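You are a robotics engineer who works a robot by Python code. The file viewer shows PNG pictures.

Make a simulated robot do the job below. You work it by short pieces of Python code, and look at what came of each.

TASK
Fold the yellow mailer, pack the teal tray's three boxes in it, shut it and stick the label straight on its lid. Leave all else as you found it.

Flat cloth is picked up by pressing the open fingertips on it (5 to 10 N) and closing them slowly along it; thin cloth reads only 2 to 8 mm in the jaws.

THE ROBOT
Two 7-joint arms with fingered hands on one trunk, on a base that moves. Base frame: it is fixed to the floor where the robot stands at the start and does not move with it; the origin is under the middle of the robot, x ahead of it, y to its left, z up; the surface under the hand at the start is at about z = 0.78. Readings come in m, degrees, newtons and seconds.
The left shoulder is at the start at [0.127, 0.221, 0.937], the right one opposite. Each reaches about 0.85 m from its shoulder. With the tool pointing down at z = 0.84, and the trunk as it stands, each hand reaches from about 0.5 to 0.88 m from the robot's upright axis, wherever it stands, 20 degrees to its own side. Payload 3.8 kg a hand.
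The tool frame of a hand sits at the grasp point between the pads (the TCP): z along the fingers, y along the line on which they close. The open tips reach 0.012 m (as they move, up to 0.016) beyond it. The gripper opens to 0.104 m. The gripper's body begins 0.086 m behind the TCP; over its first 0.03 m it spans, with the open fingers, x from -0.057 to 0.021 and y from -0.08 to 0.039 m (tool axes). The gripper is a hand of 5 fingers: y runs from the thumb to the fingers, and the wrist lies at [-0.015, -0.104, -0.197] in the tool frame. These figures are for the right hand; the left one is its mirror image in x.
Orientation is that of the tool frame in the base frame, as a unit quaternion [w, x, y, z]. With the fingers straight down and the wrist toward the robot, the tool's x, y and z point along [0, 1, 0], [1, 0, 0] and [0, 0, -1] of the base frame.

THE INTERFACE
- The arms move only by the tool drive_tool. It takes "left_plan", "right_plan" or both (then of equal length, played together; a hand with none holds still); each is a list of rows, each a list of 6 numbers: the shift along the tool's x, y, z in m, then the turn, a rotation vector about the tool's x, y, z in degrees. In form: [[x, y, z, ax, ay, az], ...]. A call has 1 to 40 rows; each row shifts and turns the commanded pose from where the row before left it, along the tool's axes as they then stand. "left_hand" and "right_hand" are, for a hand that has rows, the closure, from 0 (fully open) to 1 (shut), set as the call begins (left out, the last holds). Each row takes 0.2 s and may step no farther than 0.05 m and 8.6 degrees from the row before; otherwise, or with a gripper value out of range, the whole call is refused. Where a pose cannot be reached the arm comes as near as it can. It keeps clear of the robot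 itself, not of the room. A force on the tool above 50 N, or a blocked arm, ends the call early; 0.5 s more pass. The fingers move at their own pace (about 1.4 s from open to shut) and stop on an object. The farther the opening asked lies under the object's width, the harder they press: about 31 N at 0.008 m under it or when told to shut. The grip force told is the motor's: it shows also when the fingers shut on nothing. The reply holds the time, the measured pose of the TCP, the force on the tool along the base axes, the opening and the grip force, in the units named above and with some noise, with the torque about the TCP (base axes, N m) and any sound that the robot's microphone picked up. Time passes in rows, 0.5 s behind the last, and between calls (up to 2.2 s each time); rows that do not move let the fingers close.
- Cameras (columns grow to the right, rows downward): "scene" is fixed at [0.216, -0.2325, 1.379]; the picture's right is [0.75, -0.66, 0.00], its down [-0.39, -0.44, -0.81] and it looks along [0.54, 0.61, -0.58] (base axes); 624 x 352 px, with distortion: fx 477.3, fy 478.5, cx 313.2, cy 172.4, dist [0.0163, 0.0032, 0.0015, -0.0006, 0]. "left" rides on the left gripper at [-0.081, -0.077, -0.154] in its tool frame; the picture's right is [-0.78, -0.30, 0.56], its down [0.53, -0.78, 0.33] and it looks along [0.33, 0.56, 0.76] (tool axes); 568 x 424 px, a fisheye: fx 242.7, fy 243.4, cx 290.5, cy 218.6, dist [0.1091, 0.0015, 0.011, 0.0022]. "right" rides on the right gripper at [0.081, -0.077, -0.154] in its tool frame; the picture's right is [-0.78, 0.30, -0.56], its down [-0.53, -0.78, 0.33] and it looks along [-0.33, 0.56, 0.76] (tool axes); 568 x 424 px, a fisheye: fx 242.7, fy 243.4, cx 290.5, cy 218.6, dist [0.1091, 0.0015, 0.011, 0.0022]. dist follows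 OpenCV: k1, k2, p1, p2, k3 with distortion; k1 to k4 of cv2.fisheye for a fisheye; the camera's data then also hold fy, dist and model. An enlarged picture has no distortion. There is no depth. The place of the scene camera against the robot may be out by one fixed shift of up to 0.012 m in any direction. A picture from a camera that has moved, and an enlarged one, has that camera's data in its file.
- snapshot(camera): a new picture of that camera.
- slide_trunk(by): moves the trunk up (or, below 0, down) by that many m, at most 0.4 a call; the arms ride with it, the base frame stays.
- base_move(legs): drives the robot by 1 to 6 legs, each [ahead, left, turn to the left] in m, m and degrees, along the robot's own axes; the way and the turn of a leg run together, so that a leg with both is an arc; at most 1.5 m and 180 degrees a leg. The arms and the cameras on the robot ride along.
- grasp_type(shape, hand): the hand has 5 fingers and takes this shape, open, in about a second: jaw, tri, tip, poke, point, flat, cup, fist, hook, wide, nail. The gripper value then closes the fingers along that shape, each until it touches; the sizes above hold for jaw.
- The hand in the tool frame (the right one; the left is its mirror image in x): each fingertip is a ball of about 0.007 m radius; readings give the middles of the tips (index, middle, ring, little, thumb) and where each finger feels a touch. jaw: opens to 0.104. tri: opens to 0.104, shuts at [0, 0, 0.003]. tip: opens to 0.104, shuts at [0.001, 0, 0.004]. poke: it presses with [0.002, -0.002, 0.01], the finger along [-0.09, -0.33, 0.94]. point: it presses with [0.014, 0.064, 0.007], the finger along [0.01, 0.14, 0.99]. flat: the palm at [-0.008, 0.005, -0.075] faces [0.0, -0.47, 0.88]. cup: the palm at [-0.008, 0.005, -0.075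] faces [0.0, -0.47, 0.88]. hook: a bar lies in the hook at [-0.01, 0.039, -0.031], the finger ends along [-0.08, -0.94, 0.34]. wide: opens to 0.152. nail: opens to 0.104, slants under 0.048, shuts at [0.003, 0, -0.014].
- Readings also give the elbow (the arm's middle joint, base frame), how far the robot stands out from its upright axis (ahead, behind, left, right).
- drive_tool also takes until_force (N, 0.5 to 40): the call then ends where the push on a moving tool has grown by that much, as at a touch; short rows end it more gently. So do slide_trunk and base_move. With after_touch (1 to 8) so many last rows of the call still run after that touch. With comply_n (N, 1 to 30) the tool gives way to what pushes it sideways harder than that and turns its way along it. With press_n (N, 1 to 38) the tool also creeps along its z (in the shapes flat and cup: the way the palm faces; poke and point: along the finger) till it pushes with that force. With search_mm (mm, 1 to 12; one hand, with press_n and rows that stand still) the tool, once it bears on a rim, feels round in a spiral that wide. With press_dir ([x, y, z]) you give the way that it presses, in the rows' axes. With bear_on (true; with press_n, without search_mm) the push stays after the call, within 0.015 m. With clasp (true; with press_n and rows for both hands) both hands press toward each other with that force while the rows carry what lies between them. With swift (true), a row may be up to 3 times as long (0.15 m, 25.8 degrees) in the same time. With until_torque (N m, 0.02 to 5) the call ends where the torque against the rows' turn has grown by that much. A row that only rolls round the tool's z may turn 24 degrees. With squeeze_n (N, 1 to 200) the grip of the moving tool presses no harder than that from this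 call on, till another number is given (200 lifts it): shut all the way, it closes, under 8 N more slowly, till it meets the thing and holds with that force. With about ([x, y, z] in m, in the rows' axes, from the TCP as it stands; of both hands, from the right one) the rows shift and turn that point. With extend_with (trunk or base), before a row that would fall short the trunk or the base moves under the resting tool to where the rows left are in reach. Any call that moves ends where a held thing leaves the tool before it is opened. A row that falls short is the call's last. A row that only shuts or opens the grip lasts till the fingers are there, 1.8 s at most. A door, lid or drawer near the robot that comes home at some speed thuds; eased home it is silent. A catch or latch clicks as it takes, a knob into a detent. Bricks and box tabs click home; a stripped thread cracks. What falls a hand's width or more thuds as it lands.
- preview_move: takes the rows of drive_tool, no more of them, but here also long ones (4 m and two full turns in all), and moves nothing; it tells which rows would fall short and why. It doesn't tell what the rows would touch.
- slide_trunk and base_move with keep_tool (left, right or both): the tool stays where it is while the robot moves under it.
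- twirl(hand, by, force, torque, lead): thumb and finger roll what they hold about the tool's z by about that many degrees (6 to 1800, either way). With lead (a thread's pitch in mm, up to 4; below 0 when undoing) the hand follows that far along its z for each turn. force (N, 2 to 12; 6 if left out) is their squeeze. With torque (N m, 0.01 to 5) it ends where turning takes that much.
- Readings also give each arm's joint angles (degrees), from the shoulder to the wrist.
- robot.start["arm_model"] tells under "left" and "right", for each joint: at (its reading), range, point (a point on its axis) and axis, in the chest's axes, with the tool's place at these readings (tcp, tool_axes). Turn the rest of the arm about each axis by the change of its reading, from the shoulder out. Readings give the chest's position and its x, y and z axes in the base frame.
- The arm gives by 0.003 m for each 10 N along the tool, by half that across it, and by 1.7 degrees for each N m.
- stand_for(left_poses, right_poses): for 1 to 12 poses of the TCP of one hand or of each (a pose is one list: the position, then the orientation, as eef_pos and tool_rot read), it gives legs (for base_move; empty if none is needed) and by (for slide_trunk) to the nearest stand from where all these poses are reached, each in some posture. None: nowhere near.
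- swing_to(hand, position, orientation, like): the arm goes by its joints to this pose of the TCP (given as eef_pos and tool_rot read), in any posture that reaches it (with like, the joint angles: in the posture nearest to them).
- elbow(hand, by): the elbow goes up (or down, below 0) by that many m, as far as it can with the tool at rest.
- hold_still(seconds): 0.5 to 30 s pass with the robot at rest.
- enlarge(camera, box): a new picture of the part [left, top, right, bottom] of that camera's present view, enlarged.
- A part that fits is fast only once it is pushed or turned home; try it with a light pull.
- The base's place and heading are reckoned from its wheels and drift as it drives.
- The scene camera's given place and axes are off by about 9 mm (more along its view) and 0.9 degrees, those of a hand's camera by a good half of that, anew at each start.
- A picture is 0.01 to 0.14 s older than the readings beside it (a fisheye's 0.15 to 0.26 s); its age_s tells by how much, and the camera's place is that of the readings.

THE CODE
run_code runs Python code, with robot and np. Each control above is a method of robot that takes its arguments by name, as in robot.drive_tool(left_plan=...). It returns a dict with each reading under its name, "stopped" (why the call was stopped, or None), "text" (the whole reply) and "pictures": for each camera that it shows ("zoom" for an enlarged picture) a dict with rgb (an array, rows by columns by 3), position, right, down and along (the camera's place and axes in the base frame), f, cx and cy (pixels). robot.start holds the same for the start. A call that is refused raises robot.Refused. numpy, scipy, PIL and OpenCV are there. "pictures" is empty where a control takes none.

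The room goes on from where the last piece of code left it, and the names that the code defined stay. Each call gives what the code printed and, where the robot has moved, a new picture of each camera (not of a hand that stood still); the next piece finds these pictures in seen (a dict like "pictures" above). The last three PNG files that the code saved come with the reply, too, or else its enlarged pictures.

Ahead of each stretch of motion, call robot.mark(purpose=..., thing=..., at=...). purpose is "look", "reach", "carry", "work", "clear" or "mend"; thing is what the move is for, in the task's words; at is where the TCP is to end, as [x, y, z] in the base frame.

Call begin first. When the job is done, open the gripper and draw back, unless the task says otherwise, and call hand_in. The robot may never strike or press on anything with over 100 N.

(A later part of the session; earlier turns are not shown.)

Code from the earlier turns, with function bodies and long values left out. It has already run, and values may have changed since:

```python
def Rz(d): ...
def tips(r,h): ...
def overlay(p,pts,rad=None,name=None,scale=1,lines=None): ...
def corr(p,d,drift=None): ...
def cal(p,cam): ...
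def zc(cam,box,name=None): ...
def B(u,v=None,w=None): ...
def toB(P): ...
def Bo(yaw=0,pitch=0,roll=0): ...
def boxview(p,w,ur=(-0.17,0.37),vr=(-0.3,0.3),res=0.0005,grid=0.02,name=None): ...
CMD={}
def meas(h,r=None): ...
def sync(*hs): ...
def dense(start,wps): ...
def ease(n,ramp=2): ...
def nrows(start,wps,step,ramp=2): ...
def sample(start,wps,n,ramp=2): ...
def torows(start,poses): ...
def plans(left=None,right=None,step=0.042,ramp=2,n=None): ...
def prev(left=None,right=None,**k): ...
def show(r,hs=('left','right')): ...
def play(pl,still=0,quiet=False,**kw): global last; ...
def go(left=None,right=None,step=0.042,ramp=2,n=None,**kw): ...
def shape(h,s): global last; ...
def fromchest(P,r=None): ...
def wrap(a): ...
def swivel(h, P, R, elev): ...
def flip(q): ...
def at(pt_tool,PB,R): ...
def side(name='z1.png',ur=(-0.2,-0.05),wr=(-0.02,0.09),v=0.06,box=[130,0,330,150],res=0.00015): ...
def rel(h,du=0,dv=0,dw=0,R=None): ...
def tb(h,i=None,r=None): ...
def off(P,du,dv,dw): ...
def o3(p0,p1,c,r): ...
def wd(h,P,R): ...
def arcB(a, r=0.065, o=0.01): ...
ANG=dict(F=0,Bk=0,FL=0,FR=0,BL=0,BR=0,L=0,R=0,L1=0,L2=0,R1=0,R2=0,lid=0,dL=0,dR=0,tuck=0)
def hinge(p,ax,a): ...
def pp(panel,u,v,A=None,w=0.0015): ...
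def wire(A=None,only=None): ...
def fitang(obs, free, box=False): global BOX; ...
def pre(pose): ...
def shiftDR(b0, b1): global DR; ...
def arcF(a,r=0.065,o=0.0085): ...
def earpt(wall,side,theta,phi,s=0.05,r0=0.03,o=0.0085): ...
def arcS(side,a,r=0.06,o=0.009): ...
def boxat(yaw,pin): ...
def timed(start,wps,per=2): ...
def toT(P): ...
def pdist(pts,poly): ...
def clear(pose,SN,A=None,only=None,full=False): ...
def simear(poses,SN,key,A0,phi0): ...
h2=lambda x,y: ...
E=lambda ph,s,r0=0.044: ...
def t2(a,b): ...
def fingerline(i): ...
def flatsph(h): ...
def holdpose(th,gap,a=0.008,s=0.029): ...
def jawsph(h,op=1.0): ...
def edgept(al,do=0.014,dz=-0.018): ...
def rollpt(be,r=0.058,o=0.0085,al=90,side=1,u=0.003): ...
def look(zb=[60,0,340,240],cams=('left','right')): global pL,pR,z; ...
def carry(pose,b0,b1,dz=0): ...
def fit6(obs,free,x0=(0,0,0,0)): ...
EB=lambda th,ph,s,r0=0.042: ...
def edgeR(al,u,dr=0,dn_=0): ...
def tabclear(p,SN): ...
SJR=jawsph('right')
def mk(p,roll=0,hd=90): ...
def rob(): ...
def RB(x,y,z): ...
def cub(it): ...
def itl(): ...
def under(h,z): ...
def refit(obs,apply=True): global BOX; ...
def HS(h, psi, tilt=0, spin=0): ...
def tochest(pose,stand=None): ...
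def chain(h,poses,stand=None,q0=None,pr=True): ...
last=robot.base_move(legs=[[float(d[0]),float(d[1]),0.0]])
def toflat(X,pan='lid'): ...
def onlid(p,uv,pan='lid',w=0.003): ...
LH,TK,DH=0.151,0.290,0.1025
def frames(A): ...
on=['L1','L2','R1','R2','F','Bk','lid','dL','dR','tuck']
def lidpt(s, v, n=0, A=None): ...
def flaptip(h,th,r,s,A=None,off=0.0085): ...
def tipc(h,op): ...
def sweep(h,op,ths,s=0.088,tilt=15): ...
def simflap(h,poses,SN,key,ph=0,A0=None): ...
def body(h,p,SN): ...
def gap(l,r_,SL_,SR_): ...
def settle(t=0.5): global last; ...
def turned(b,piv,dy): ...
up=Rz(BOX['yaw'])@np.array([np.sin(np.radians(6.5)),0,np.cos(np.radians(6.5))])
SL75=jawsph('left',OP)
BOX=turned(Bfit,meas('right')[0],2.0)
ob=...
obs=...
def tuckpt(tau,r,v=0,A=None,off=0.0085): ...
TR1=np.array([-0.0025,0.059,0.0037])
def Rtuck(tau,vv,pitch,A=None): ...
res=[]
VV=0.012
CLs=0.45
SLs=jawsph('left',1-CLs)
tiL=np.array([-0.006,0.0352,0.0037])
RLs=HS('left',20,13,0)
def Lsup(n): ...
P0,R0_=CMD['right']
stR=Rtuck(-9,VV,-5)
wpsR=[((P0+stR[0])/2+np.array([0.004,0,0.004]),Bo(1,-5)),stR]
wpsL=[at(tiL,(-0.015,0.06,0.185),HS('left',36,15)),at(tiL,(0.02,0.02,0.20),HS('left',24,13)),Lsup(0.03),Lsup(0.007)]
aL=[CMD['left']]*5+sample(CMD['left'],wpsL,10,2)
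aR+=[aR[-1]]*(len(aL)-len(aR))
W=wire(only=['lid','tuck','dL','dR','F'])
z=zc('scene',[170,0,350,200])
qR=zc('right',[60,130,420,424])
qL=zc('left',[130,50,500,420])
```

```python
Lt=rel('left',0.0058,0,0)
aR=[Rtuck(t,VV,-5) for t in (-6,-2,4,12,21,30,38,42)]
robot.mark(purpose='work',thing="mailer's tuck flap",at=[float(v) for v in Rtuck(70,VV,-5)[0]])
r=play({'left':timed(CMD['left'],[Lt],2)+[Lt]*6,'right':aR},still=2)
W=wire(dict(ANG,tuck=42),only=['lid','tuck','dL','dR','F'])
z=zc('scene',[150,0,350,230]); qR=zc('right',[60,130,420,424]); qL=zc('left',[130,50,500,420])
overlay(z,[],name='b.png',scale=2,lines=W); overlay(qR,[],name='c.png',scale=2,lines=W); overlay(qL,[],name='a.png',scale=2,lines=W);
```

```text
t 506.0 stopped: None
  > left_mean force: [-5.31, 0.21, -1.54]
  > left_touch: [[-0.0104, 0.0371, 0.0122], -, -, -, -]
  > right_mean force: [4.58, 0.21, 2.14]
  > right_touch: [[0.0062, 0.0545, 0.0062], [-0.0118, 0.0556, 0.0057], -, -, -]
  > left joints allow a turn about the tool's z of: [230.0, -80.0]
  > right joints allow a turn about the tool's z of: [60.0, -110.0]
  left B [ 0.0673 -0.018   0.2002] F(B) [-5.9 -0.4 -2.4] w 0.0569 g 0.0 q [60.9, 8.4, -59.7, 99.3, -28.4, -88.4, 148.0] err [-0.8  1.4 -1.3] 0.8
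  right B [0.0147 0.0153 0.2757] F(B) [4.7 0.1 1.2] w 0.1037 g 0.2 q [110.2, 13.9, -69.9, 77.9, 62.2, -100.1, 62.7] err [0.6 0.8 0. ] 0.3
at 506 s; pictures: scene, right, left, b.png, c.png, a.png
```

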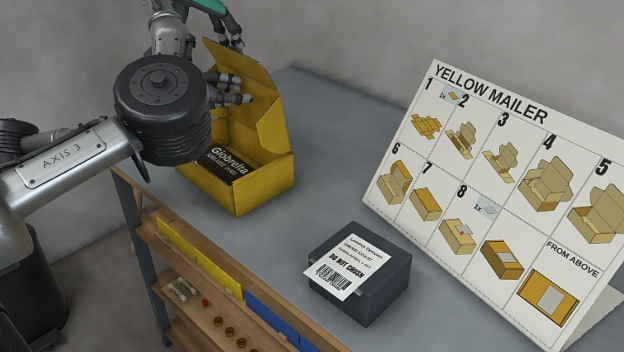

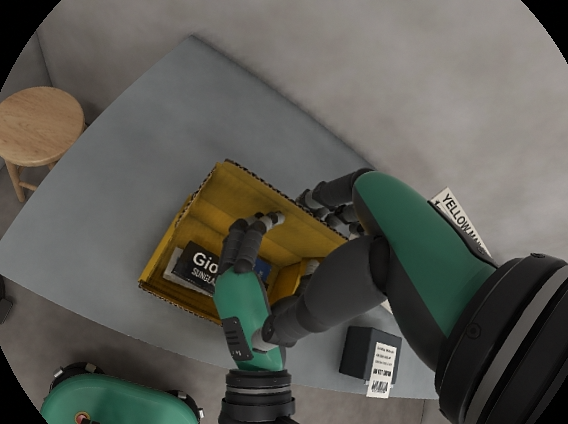

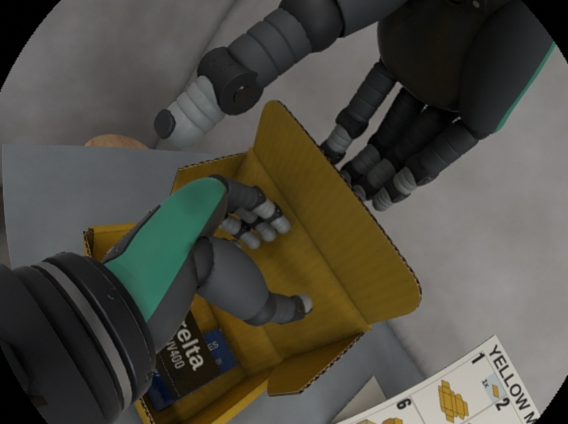

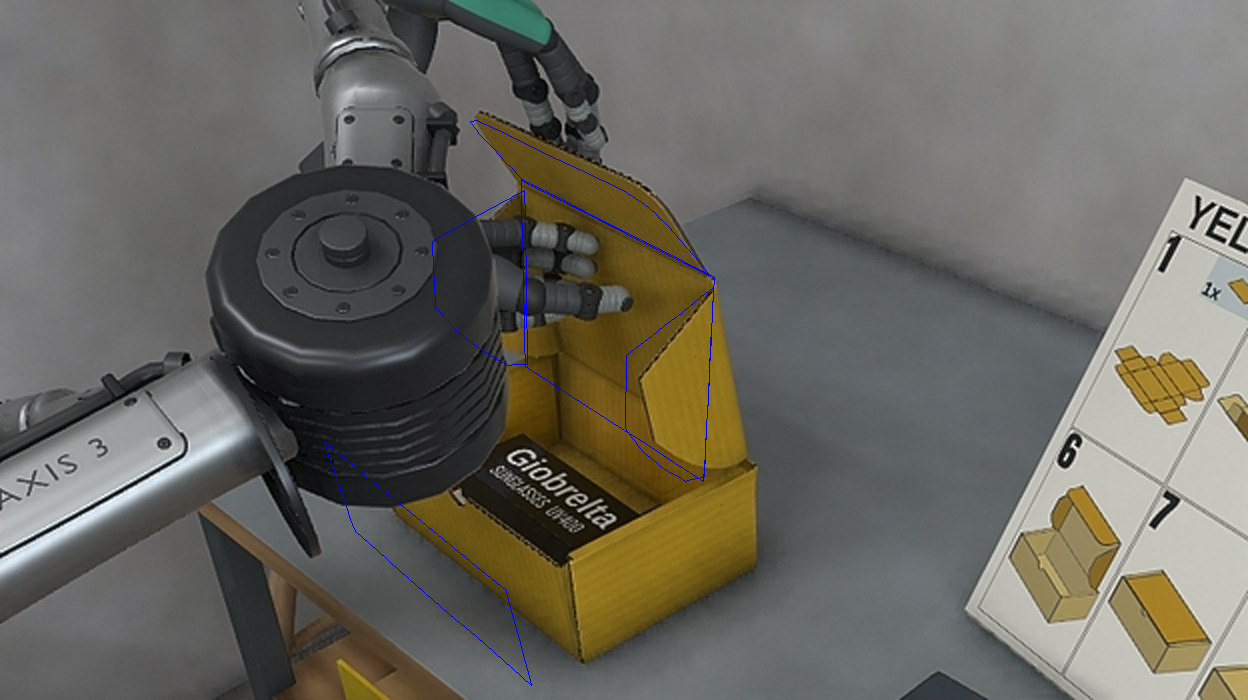

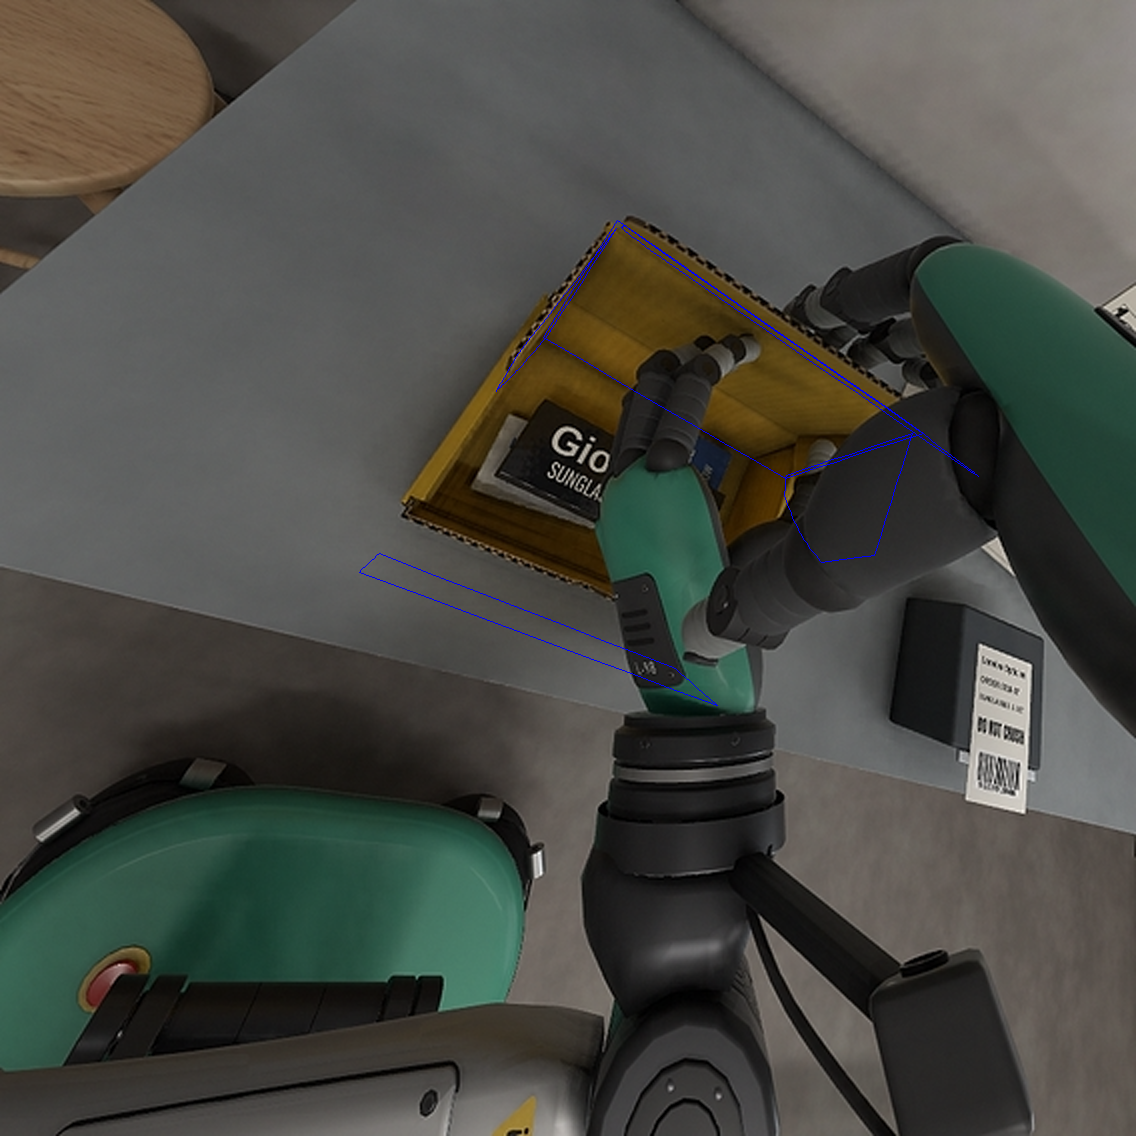

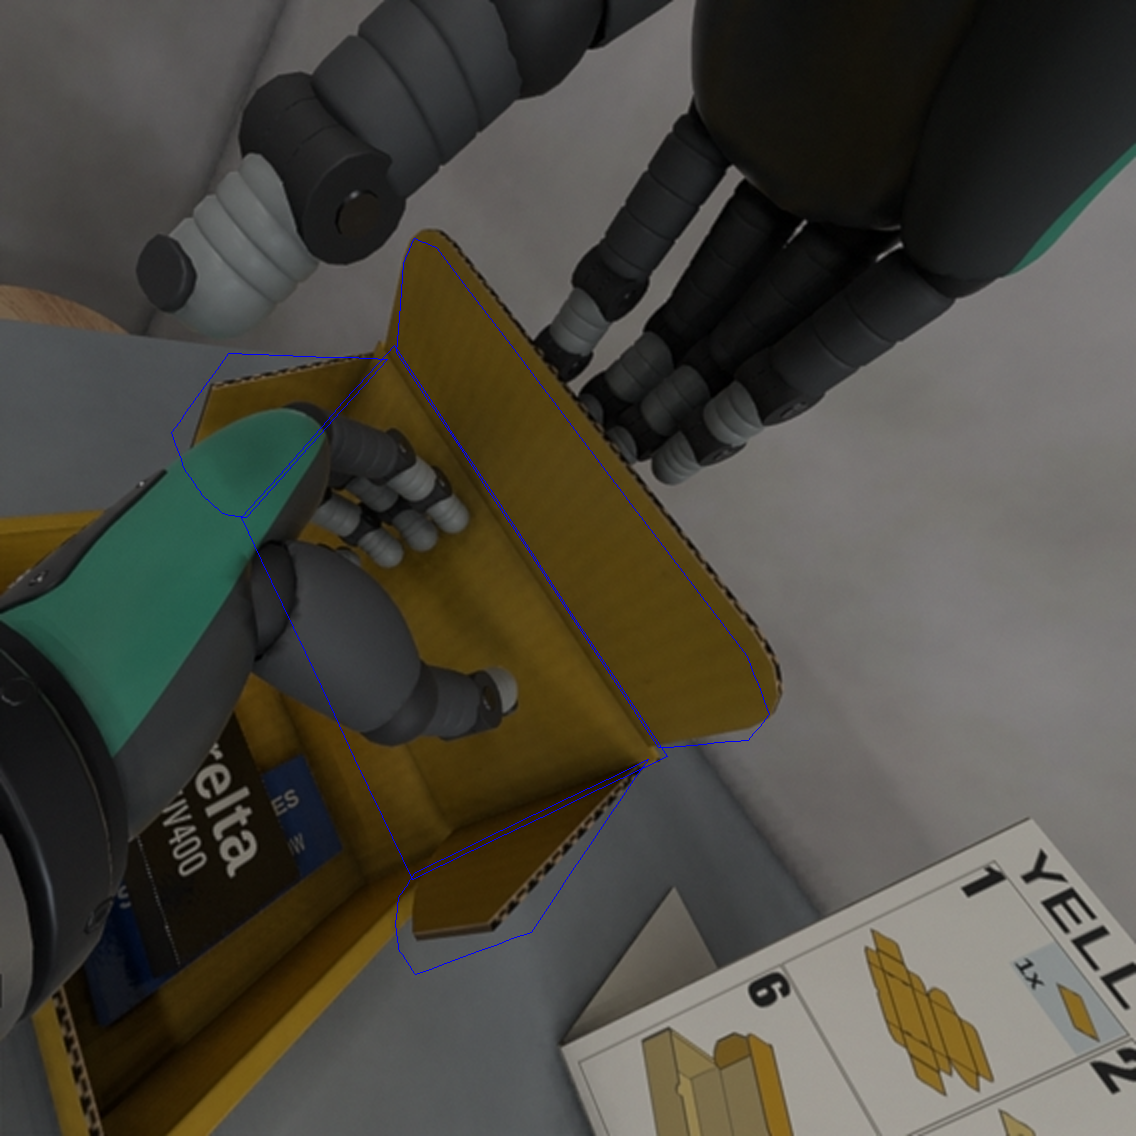

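```python
settle(); show(last)
z=zc('scene',[150,0,350,230]); qR=zc('right',[60,130,420,424]); qL=zc('left',[130,50,500,420])
ob=[(qR,h2(404,514),'FtL'),(z,h2(566,563),'FtR'),(z,h2(583,661),'botFR'),(z,h2(756,566),'botBR'),(z,h2(575,553),'rollR'),(z,h2(557,442),'floorBL')]
refit(ob); print(BOX)
obs=[(z,h2(640,378),'dR',258,-171),(z,h2(716,278),'lid',290,-102.5),(z,h2(520,180),'lid',290,102.5),(z,h2(481,113),'tuck',362,78),(z,h2(640,184),'tuck',362,-78),(z,h2(748,462),'lid',151,-102.5),
(qL,h2(212,385),'dL',258,172),(qL,h2(382,345),'lid',290,102.5),(qL,h2(493,930),'dR',258,-171),(qL,h2(662,757),'lid',290,-102.5),(qL,h2(440,231),'tuck',362,78),(qL,h2(775,655),'tuck',362,-78)]
ANG.update(lid=15,tuck=20); fitang(obs,['Bk','lid','tuck','dR','dL'])
W=wire(only=['lid','tuck','dL','dR','F','R'])
overlay(z,[],name='b.png',scale=2,lines=W); overlay(qR,[],name='c.png',scale=2,lines=W); overlay(qL,[],name='a.png',scale=2,lines=W)
print(tb('left',0),tb('right',0),tb('right',1),toflat(tips(last,'left')[0]),toflat(tips(last,'right')[0],'tuck'),toflat(tips(last,'right')[1],'tuck'))
```

```text
t 506.5 stopped: None
  > left_mean force: [-6.08, -0.17, -1.89]
  > left_touch: [[-0.0105, 0.0369, 0.0117], -, -, -, -]
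  > right_mean force: [4.63, 0.11, 1.72]
  > right_touch: [[0.0053, 0.0527, 0.0058], [-0.0109, 0.0551, 0.007], -, -, -]
  left B [ 0.0672 -0.018   0.2003] F(B) [-5.7 -0.6 -2.3] w 0.0569 g 0.0 q [60.9, 8.4, -59.7, 99.3, -28.4, -88.4, 148.0] err [-0.9  1.4 -1.2] 0.8
  right B [0.0148 0.0153 0.2756] F(B) [4.9 0.5 2. ] w 0.1011 g 0.1 q [110.2, 13.9, -69.9, 77.9, 62.2, -100.1, 62.7] err [ 0.7  0.8 -0.1] 0.4
shift [36.0545 -0.1441  1.9731] res [0.7 2.4 2.7 2.2 2.  1.2]
{'c': array([0.6443, 0.4785, 0.78  ]), 'yaw': np.float64(1.1204403318927996)}
{'Bk': 83.9, 'lid': 15.3, 'tuck': 19.0, 'dR': 84.6, 'dL': 83.9} [] res mm [2.2 2.  5.7 2.3 3.7 3.8 0.6 1.8 5.1 2.4 3.1 5.2]
[0.0475 0.0109 0.2041] [0.0372 0.0187 0.2682] [0.0365 0.0021 0.2668] [278.1  10.9  13.7] [344.1  18.7  -4.4] [343.2   2.1  -3.1]
at 506 s; pictures: scene, b.png, c.png, a.png
```

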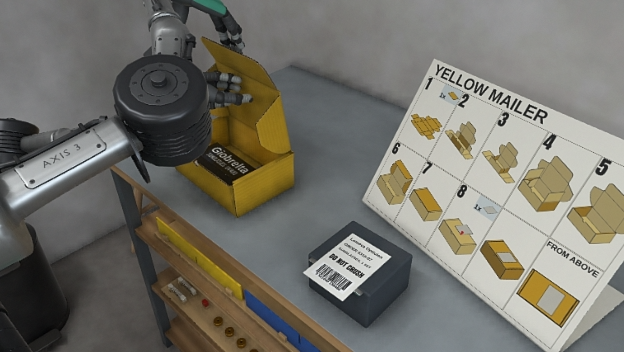

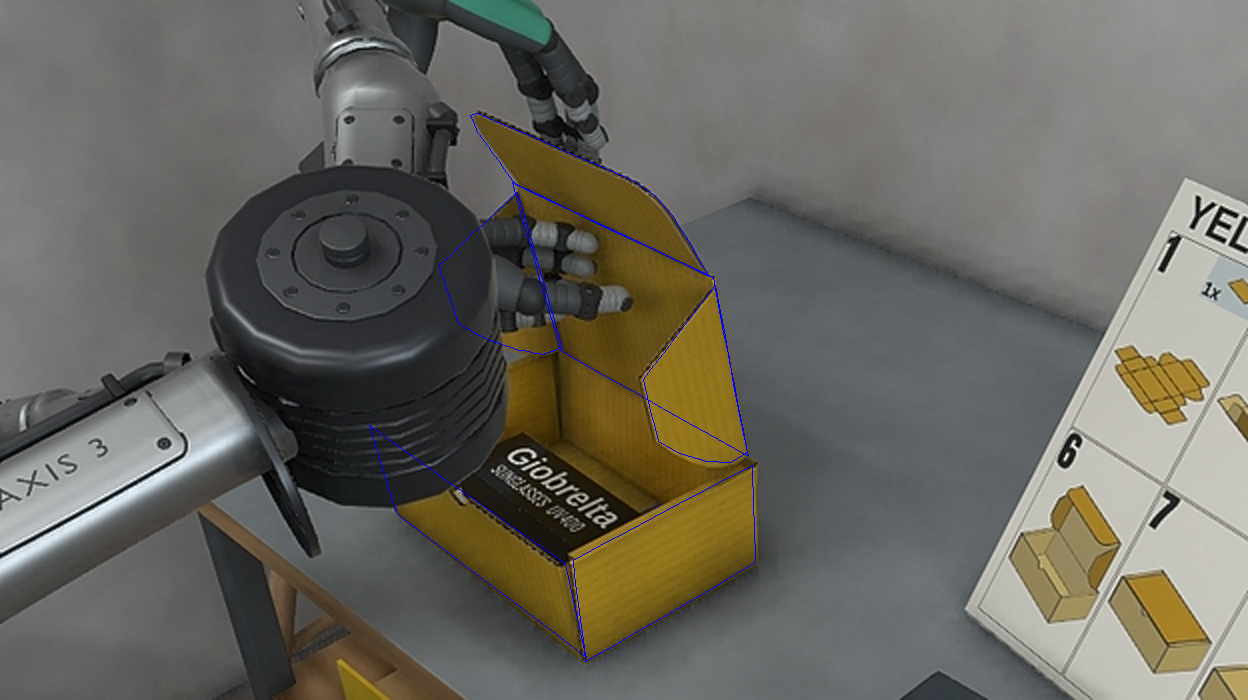

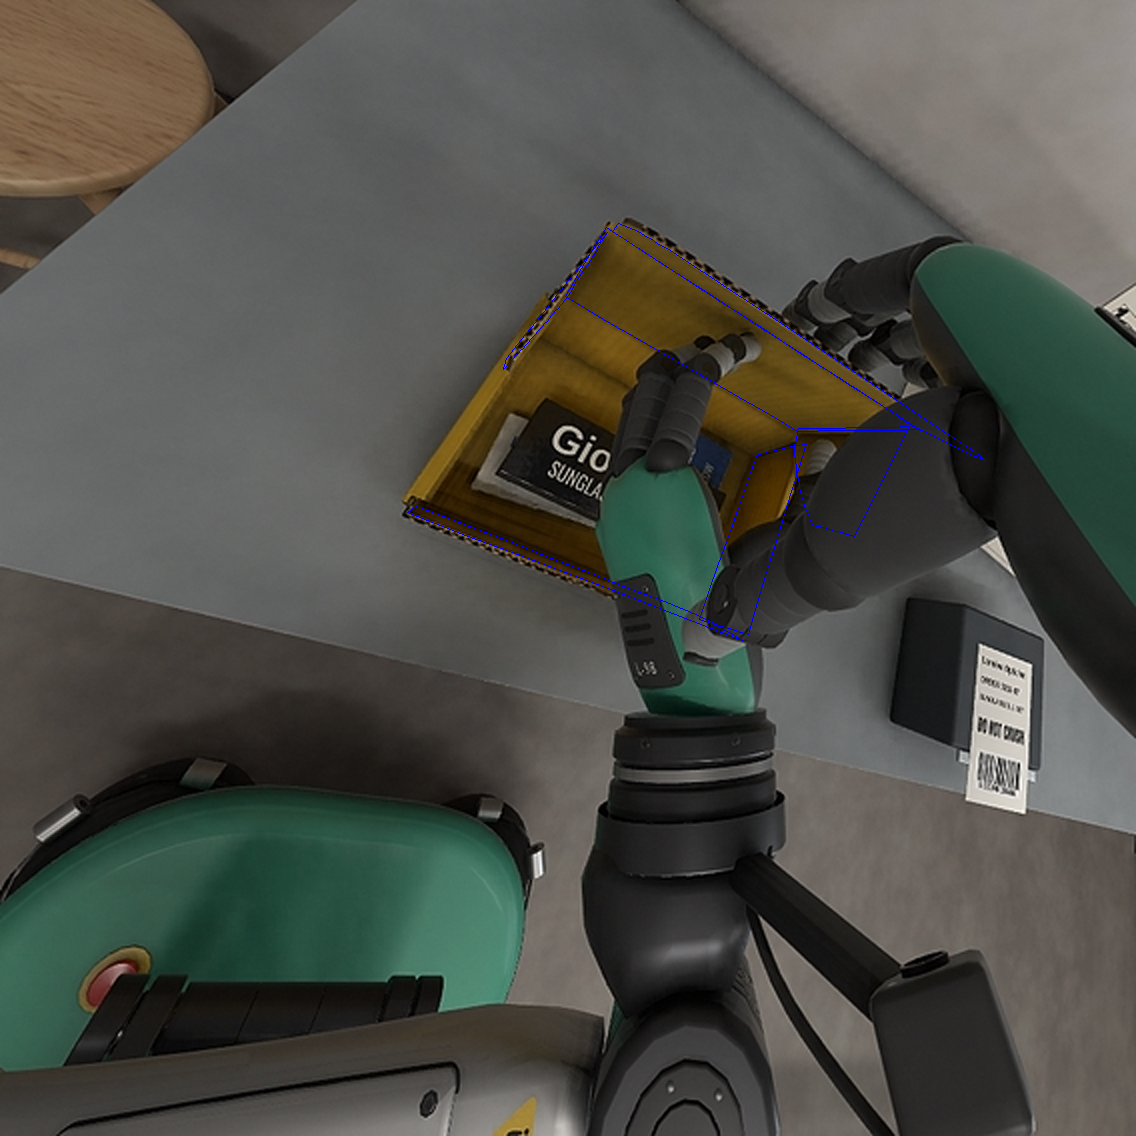

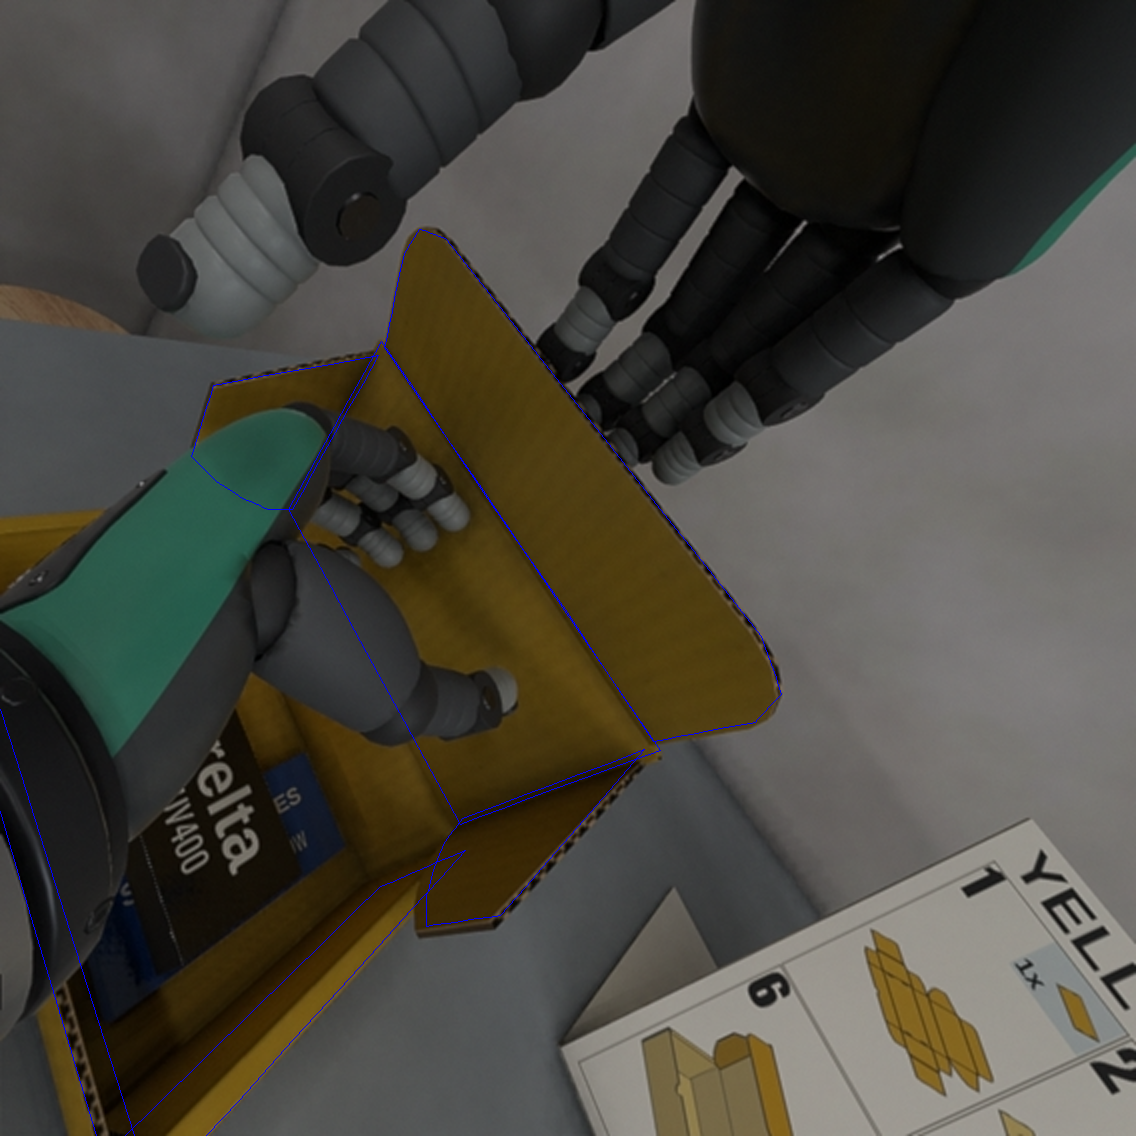

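```python
sync('left','right')
TR1=np.array([-0.003,0.0595,0.0035])
print(toflat(CMD['right'][0]+CMD['right'][1]@TR1,'tuck'))
def Rt(tau,r,pitch,A=None,off=0.0055,vv=0.0105):
    return at(TR1,tuckpt(tau,r,vv,A,off),Bo(-1,pitch))
Ldn=(CMD['left'][0]+Rz(BOX['yaw'])@np.array([0.0015,0,-0.0035]),CMD['left'][1])
for tau,r_,pt in [(19,0.0535,-5),(35,0.050,-8),(50,0.047,-10),(60,0.046,-12),(68,0.045,-12)]:
    p=Rt(tau,r_,pt); print(tau,np.round(toB(p[0]),4),clear(Ldn,SLs,dict(ANG,tuck=tau),only=['tuck'])[1:3],gap(Ldn,p,SLs,SJR))
    a,ra=body('left',Ldn,SLs); b,rb=body('right',p,SJR); D=np.linalg.norm(a[:,None]-b[None],axis=2)-ra[:,None]-rb[None]; i,j=np.unravel_index(D.argmin(),D.shape); print('   ',(SLs[1]+['cam','wr','base'])[i],(SJR[1]+['cam','wr','base'])[j],np.round(D[-3:].min(1),3))
chain('right',[Rt(35,0.05,-8),Rt(60,0.046,-12)])
print(toB(CMD['right'][0]))
```

```text
[342.7  10.3  -4.6]
19 [-0.0217  0.0145  0.2762] (9.9, 'I0.0') 0.03
    P T0.0 [0.031 0.069 0.037]
35 [-0.0317  0.0145  0.2692] (9.7, 'I0.0') 0.027
    cam T1.0 [0.027 0.06  0.03 ]
50 [-0.0378  0.0145  0.2603] (9.6, 'I0.0') 0.023
    base T0.0 [0.026 0.053 0.023]
60 [-0.0408  0.0145  0.255 ] (9.5, 'I1.0') 0.017
    I2.1 I0.0 [0.026 0.05  0.019]
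68 [-0.0424  0.0145  0.2489] (4.1, 'I2.6') 0.012
    I2.1 I0.0 [0.027 0.047 0.014]
r [-0.032  0.015  0.269] [123  17 -89  78  82 -89  65] err 0.0 0.0 margin 26
r [-0.041  0.015  0.255] [123  17 -90  78  85 -89  65] err 0.0 0.0 margin 26
[-0.0207  0.0157  0.2756]
at 506 s; pictures: none, as the robot has not moved
```

```python
aR=[Rt(t,np.interp(t,[19,35,50,62],[0.0525,0.0495,0.047,0.0455]),np.interp(t,[19,60],[-5,-11])) for t in (19,22,28,35,43,50,56,60)]
r=play({'left':timed(CMD['left'],[Ldn],2)+[Ldn]*6,'right':aR},still=3)
W=wire(dict(ANG,tuck=60),only=['lid','tuck','dL','dR','F','R'])
z=zc('scene',[150,0,350,230]); qR=zc('right',[60,100,420,424]); qL=zc('left',[130,50,500,420])
overlay(z,[],name='b.png',scale=2,lines=W); overlay(qR,[],name='c.png',scale=2,lines=W); overlay(qL,[],name='a.png',scale=2,lines=W);
```

```text
t 508.8 stopped: None
  > left_mean force: [-3.38, -1.02, 0.8]
  > left_touch: [[-0.0093, 0.0381, 0.011], -, -, -, -]
  > right_mean force: [2.07, 0.39, 3.73]
  > right_touch: [[0.0057, 0.0505, 0.0094], [-0.0103, 0.0616, 0.0117], -, -, -]
  > left joints allow a turn about the tool's z of: [230.0, -60.0]
  > right joints allow a turn about the tool's z of: [70.0, -110.0]
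  left B [ 0.0328 -0.0208  0.2001] F(B) [-3.3 -0.   0.4] w 0.0571 g 0.1 q [60.9, 8.4, -59.7, 98.6, -28.5, -87.5, 148.2] err [ 0.8 -1.3  3.3] 0.4
  right B [-0.0425  0.0139  0.2554] F(B) [1.8 1.9 3.7] w 0.1014 g 0.1 q [107.6, 14.6, -68.6, 79.5, 65.7, -102.4, 62.5] err [-1.6 -0.6  1.5] 0.4
at 509 s; pictures: scene, right, b.png, c.png, a.png
```

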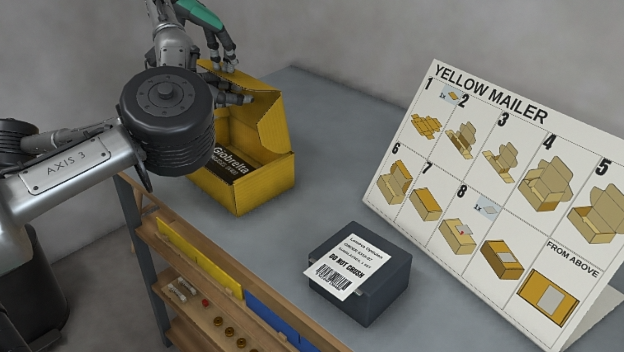

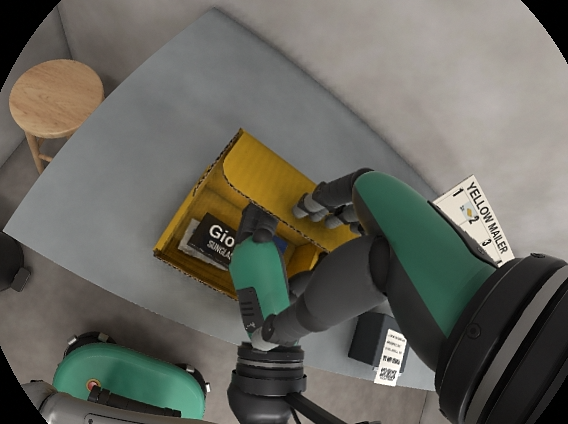

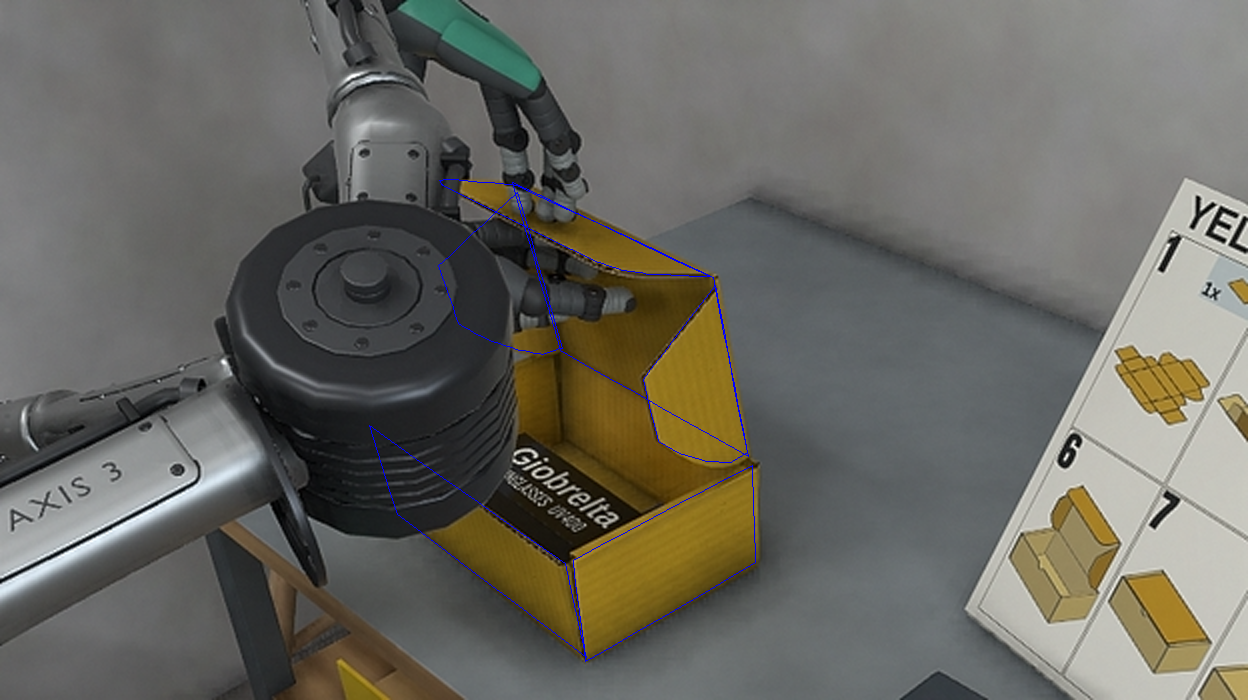

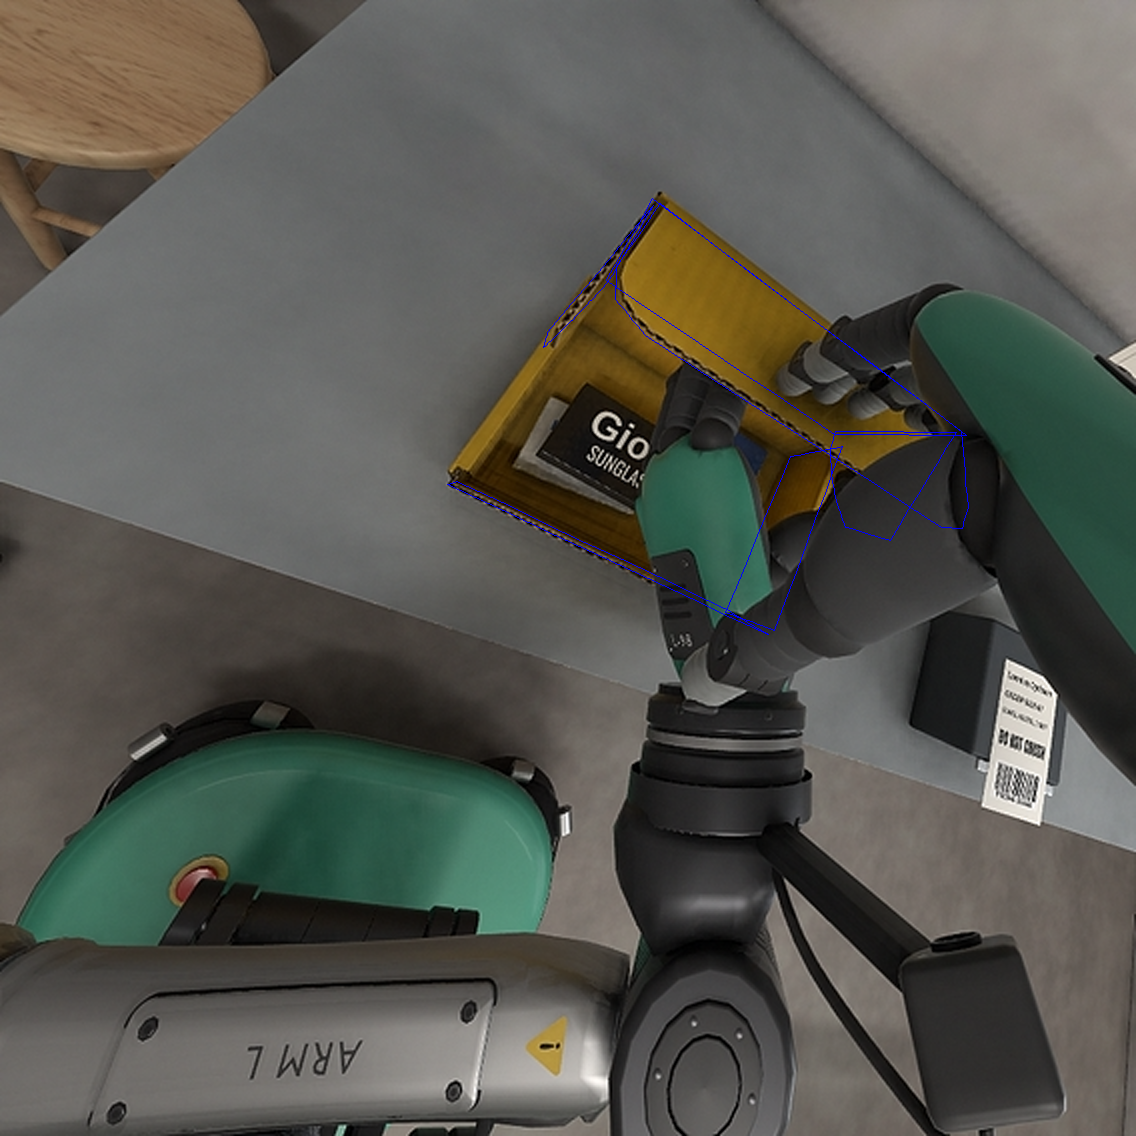

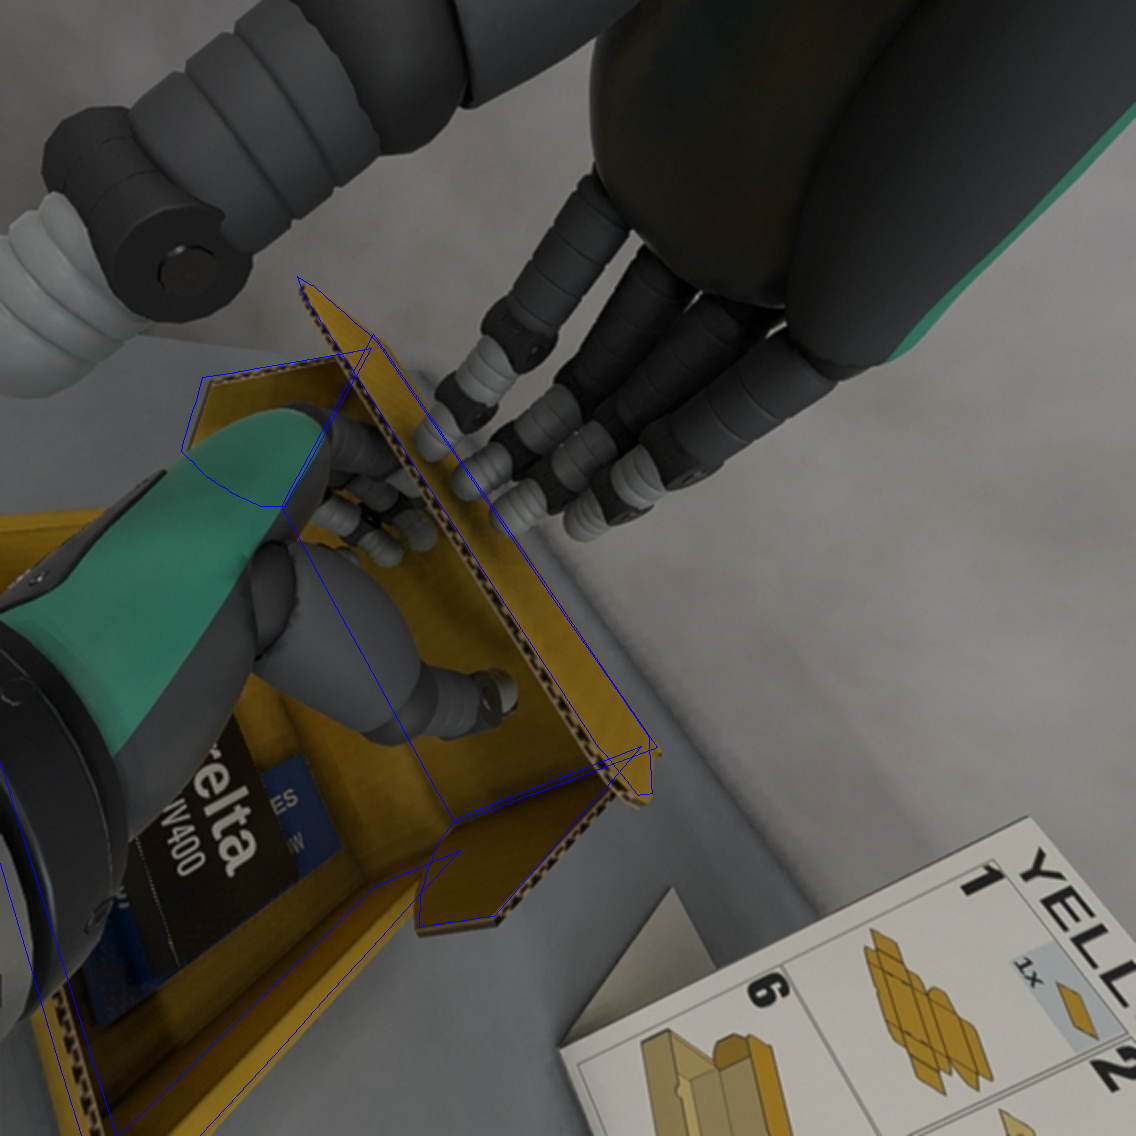

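```python
obs=[(z,h2(643,378),'dR',258,-171),(z,h2(718,277),'lid',290,-102.5),(z,h2(749,462),'lid',151,-102.5),(z,h2(566,563),'F',-149.5,-110.7),
(qL,h2(209,384),'dL',258,172),(qL,h2(494,928),'dR',258,-171),(qL,h2(661,752),'lid',290,-102.5),(qR,h2(659,194),'lid',290,102.5),(qR,h2(449,485),'F',-149.5,110.7),(qR,h2(553,345),'dL',258,172),(qR,h2(646,330),'tuck',362,78),(qL,h2(618,797),'tuck',362,-78)]
ANG['tuck']=60; fitang(obs,['Bk','lid','tuck','dR','dL'],box=True); print(BOX)
print(toflat(CMD['right'][0]+CMD['right'][1]@TR1,'tuck'),toflat(meas('right')[0]+meas('right')[1]@TR1,'tuck'))
tmL=np.array([0.003,0.0355,0.0038])
RLh=Bo(-88,33)
def Lhold(dw): return at(tmL,(-0.040,0.112,0.0825+0.007+dw),RLh)
wpsL=[at(tiL,(0.022,0.014,0.190),RLs),at(tiL,(-0.035,0.035,0.175),HS('left',28,15)),at(tiL,(-0.056,0.11,0.158),HS('left',48,30,10)),at(tmL,(-0.046,0.128,0.128),HS('left',72,50,55)),Lhold(0.012)]
nL=nrows(CMD['left'],wpsL,0.042); aL=sample(CMD['left'],wpsL,nL,3); print(nL)
taus=np.interp(np.arange(nL),[0,3,7,14,nL],[60,60,68,86,86])
def rr(al,p): return 0.0455-0.007*np.radians((al-69)-(p+11))
aR=[]
for t in taus:
    p=np.interp(t,[60,86],[-11,-2]); aR.append(Rt(t,rr(t+9,p)-0.0005,p))
for l,r_,t in zip(aL,aR,taus): print(np.round(toB(l[0]),3),clear(l,SLs,dict(ANG,tuck=t),only=on)[:3],np.round(toB(r_[0]),3),round(t),gap(l,r_,SLs,SJR),wd('left',*l))
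print(robot.preview_move(left_plan=torows(CMD['left'],aL),right_plan=torows(CMD['right'],aR))['text'][:300])
chain('left',aL[::4]+[aL[-1]])
```

```text
{'Bk': 85.9, 'lid': 12.4, 'tuck': 61.4, 'dR': 85.5, 'dL': 85.9} [-0.0371 -3.     -0.4581] res mm [0.2 2.1 1.7 1.6 0.5 1.8 1.7 3.5 1.7 3.5 4.  7.7]
{'c': array([0.6443, 0.4755, 0.78  ]), 'yaw': np.float64(0.6623830641449868)}
[335.   13.6  -4. ] [337.   13.2  -5.2]
25
[ 0.023 -0.017  0.192] ('lid', 11.9, 'I0.0') [-0.04   0.015  0.255] 60 0.021 0.443
[ 0.003 -0.017  0.185] ('tuck', 31.8, 'I0.0') [-0.04   0.015  0.255] 60 0.026 0.427
[-0.027 -0.01   0.177] ('tuck', 48.9, 'I1.0') [-0.04   0.015  0.255] 60 0.035 0.394
[-0.059  0.01   0.169] ('F', 47.3, 'L0.0') [-0.04   0.015  0.255] 60 0.058 0.35
[-0.071  0.033  0.163] ('F', 44.1, 'L0.0') [-0.041  0.015  0.253] 62 0.069 0.321
[-0.08   0.059  0.158] ('L1', 41.1, 'L0.0') [-0.042  0.015  0.251] 64 0.082 0.298
[-0.086  0.082  0.153] ('L1', 43.6, 'R0.0') [-0.042  0.015  0.248] 66 0.097 0.287
[-0.087  0.096  0.149] ('L1', 43.6, 'R0.0') [-0.043  0.015  0.246] 68 0.108 0.288
[-0.087  0.105  0.144] ('dL', 43.9, 'I0.0') [-0.044  0.015  0.243] 71 0.118 0.295
[-0.086  0.113  0.14 ] ('dL', 43.8, 'I0.0') [-0.044  0.015  0.24 ] 73 0.128 0.304
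[-0.085  0.121  0.136] ('dL', 44.0, 'I0.0') [-0.045  0.015  0.238] 76 0.132 0.317
[-0.084  0.127  0.132] ('dL', 44.4, 'I0.0') [-0.045  0.015  0.235] 78 0.134 0.331
[-0.082  0.133  0.128] ('F', 42.6, 'T0.0') [-0.045  0.015  0.232] 81 0.135 0.347
[-0.08   0.137  0.124] ('F', 42.3, 'T0.0') [-0.045  0.015  0.229] 83 0.134 0.363
[-0.079  0.141  0.121] ('F', 43.1, 'T0.0') [-0.045  0.015  0.226] 86 0.133 0.38
[-0.077  0.143  0.117] ('dL', 42.4, 'M0.0') [-0.045  0.015  0.226] 86 0.132 0.396
[-0.074  0.143  0.113] ('L1', 38.2, 'M0.0') [-0.045  0.015  0.226] 86 0.131 0.413
[-0.072  0.143  0.108] ('L1', 34.2, 'M0.0') [-0.045  0.015  0.226] 86 0.13 0.434
[-0.068  0.144  0.104] ('L1', 30.3, 'M0.0') [-0.045  0.015  0.226] 86 0.129 0.456
[-0.064  0.144  0.1  ] ('dL', 25.2, 'R0.7') [-0.045  0.015  0.226] 86 0.128 0.478
[-0.058  0.144  0.096] ('dL', 19.9, 'R1.0') [-0.045  0.015  0.226] 86 0.127 0.5
[-0.053  0.144  0.092] ('dL', 15.2, 'R1.0') [-0.045  0.015  0.226] 86 0.124 0.522
[-0.049  0.144  0.089] ('dL', 12.4, 'R1.0') [-0.045  0.015  0.226] 86 0.121 0.538
[-0.046  0.144  0.086] ('dL', 11.1, 'R1.0') [-0.045  0.015  0.226] 86 0.12 0.548
[-0.044  0.144  0.085] ('dL', 10.5, 'R1.2') [-0.045  0.015  0.226] 86 0.119 0.553
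every row is in reach
left fingertips at the last pose, as now bent (base frame): [[0.597, 0.586, 0.884], [0.614, 0.587, 0.884], [0.631, 0.59, 0.887], [0.644, 0.596, 0.896], [0.6, 0.647, 0.845]]
right fingertips at the last pose, as now bent (base frame): [[0.648, 0.495, 0.998], [0.656, 0.478, 0.999
l [ 0.023 -0.017  0.192] [ 41  -6 -42 101 -48 -75 132] err 0.0 0.0 margin 17
l [-0.071  0.033  0.163] [ 18   5 -35 129 -34 -66 109] err 0.0 0.0 margin 15
l [-0.087  0.105  0.144] [ 16  32 -16 135  13 -53  81] err 0.0 0.0 margin 9
l [-0.082  0.133  0.128] [ 27  62 -25 124  52 -22  51] err 0.0 0.0 margin 20
l [-0.074  0.143  0.113] [ 33  52 -21 108 100 -42 -21] err 0.0 0.0 margin 36
l [-0.058  0.144  0.096] [ 45  34 -16  84 105 -75 -57] err 0.0 0.0 margin 40
l [-0.044  0.144  0.085] [ 60  31 -28  66 110 -88 -76] err 0.0 0.0 margin 27
l [-0.044  0.144  0.085] [ 60  31 -28  66 111 -87 -76] err 0.0 0.0 margin 28
at 509 s; pictures: scene
```

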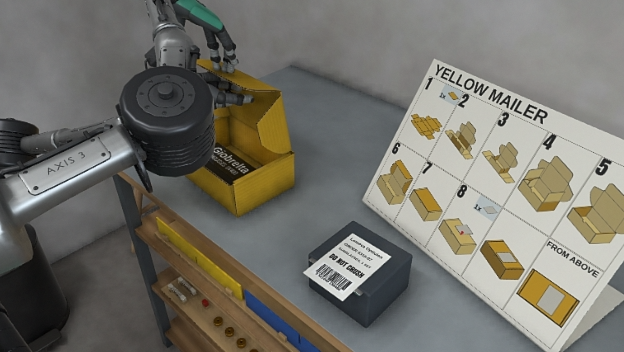

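```python
HD0=np.degrees(np.arctan2(CMD['right'][1][1,1],CMD['right'][1][0,1]))-BOX['yaw']; print(HD0)
def Rt(tau,r,pitch,A=None,off=0.0055,vv=0.0136):
    return at(TR1,tuckpt(tau,r,vv,A,off),Bo(HD0,pitch))
print(np.round((Rt(61.4,0.045,-11)[0]-CMD['right'][0])*1000,1))
def rr(al,p): return 0.045-0.007*np.radians((al-69.7)-(p+11))
taus=np.interp(np.arange(nL),[0,2,7,14,nL],[61.4,61.4,69,87,87])
aR=[]
for t in taus:
    p=np.interp(t,[61.4,87],[-11,-2]); aR.append(Rt(t,rr(t+8.3,p),p))
robot.mark(purpose='work',thing="mailer's tuck flap",at=[float(v) for v in aR[-1][0]])
r=play({'left':aL,'right':aR},still=2)
ANG['tuck']=87
W=wire(only=['lid','tuck','dL','dR','F','L1'])
z=zc('scene',[150,0,350,230]); qR=zc('right',[120,100,420,400]); qL=zc('left',[130,20,450,340])
overlay(z,[],name='b.png',scale=2,lines=W); overlay(qR,under('left',0.8625),name='c.png',scale=2,lines=W); overlay(qL,under('left',0.8625),name='a.png',scale=2,lines=W);
```

```text
-0.5419427322521873
[-0. -0. -0.]
t 514.5 stopped: None
  > left_mean force: [-0.3, -0.25, 0.13]
  > right_mean force: [-0.02, -0.46, 3.53]
  > right_touch: [-, [-0.0086, 0.0617, 0.0123], -, -, -]
  > left joints allow a turn about the tool's z of: [60.0, -70.0]
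  > right joints allow a turn about the tool's z of: [90.0, -130.0]
  left B [-0.0398  0.1432  0.0864] F(B) [-0.5 -0.7 -0.5] w 0.0586 g 0.1 q [108.3, 41.2, -122.3, 64.4, 4.2, 67.7, 72.1] err [ 4.3 -0.5  1. ] 0.4
  right B [-0.0465  0.0165  0.2263] F(B) [ 0.3 -0.7  4. ] w 0.104 g 0.1 q [103.5, 19.3, -71.8, 92.2, 57.6, -98.5, 69.5] err [-1.  -0.7  0.9] 0.1
at 514 s; pictures: scene, right, left, b.png, c.png, a.png
```

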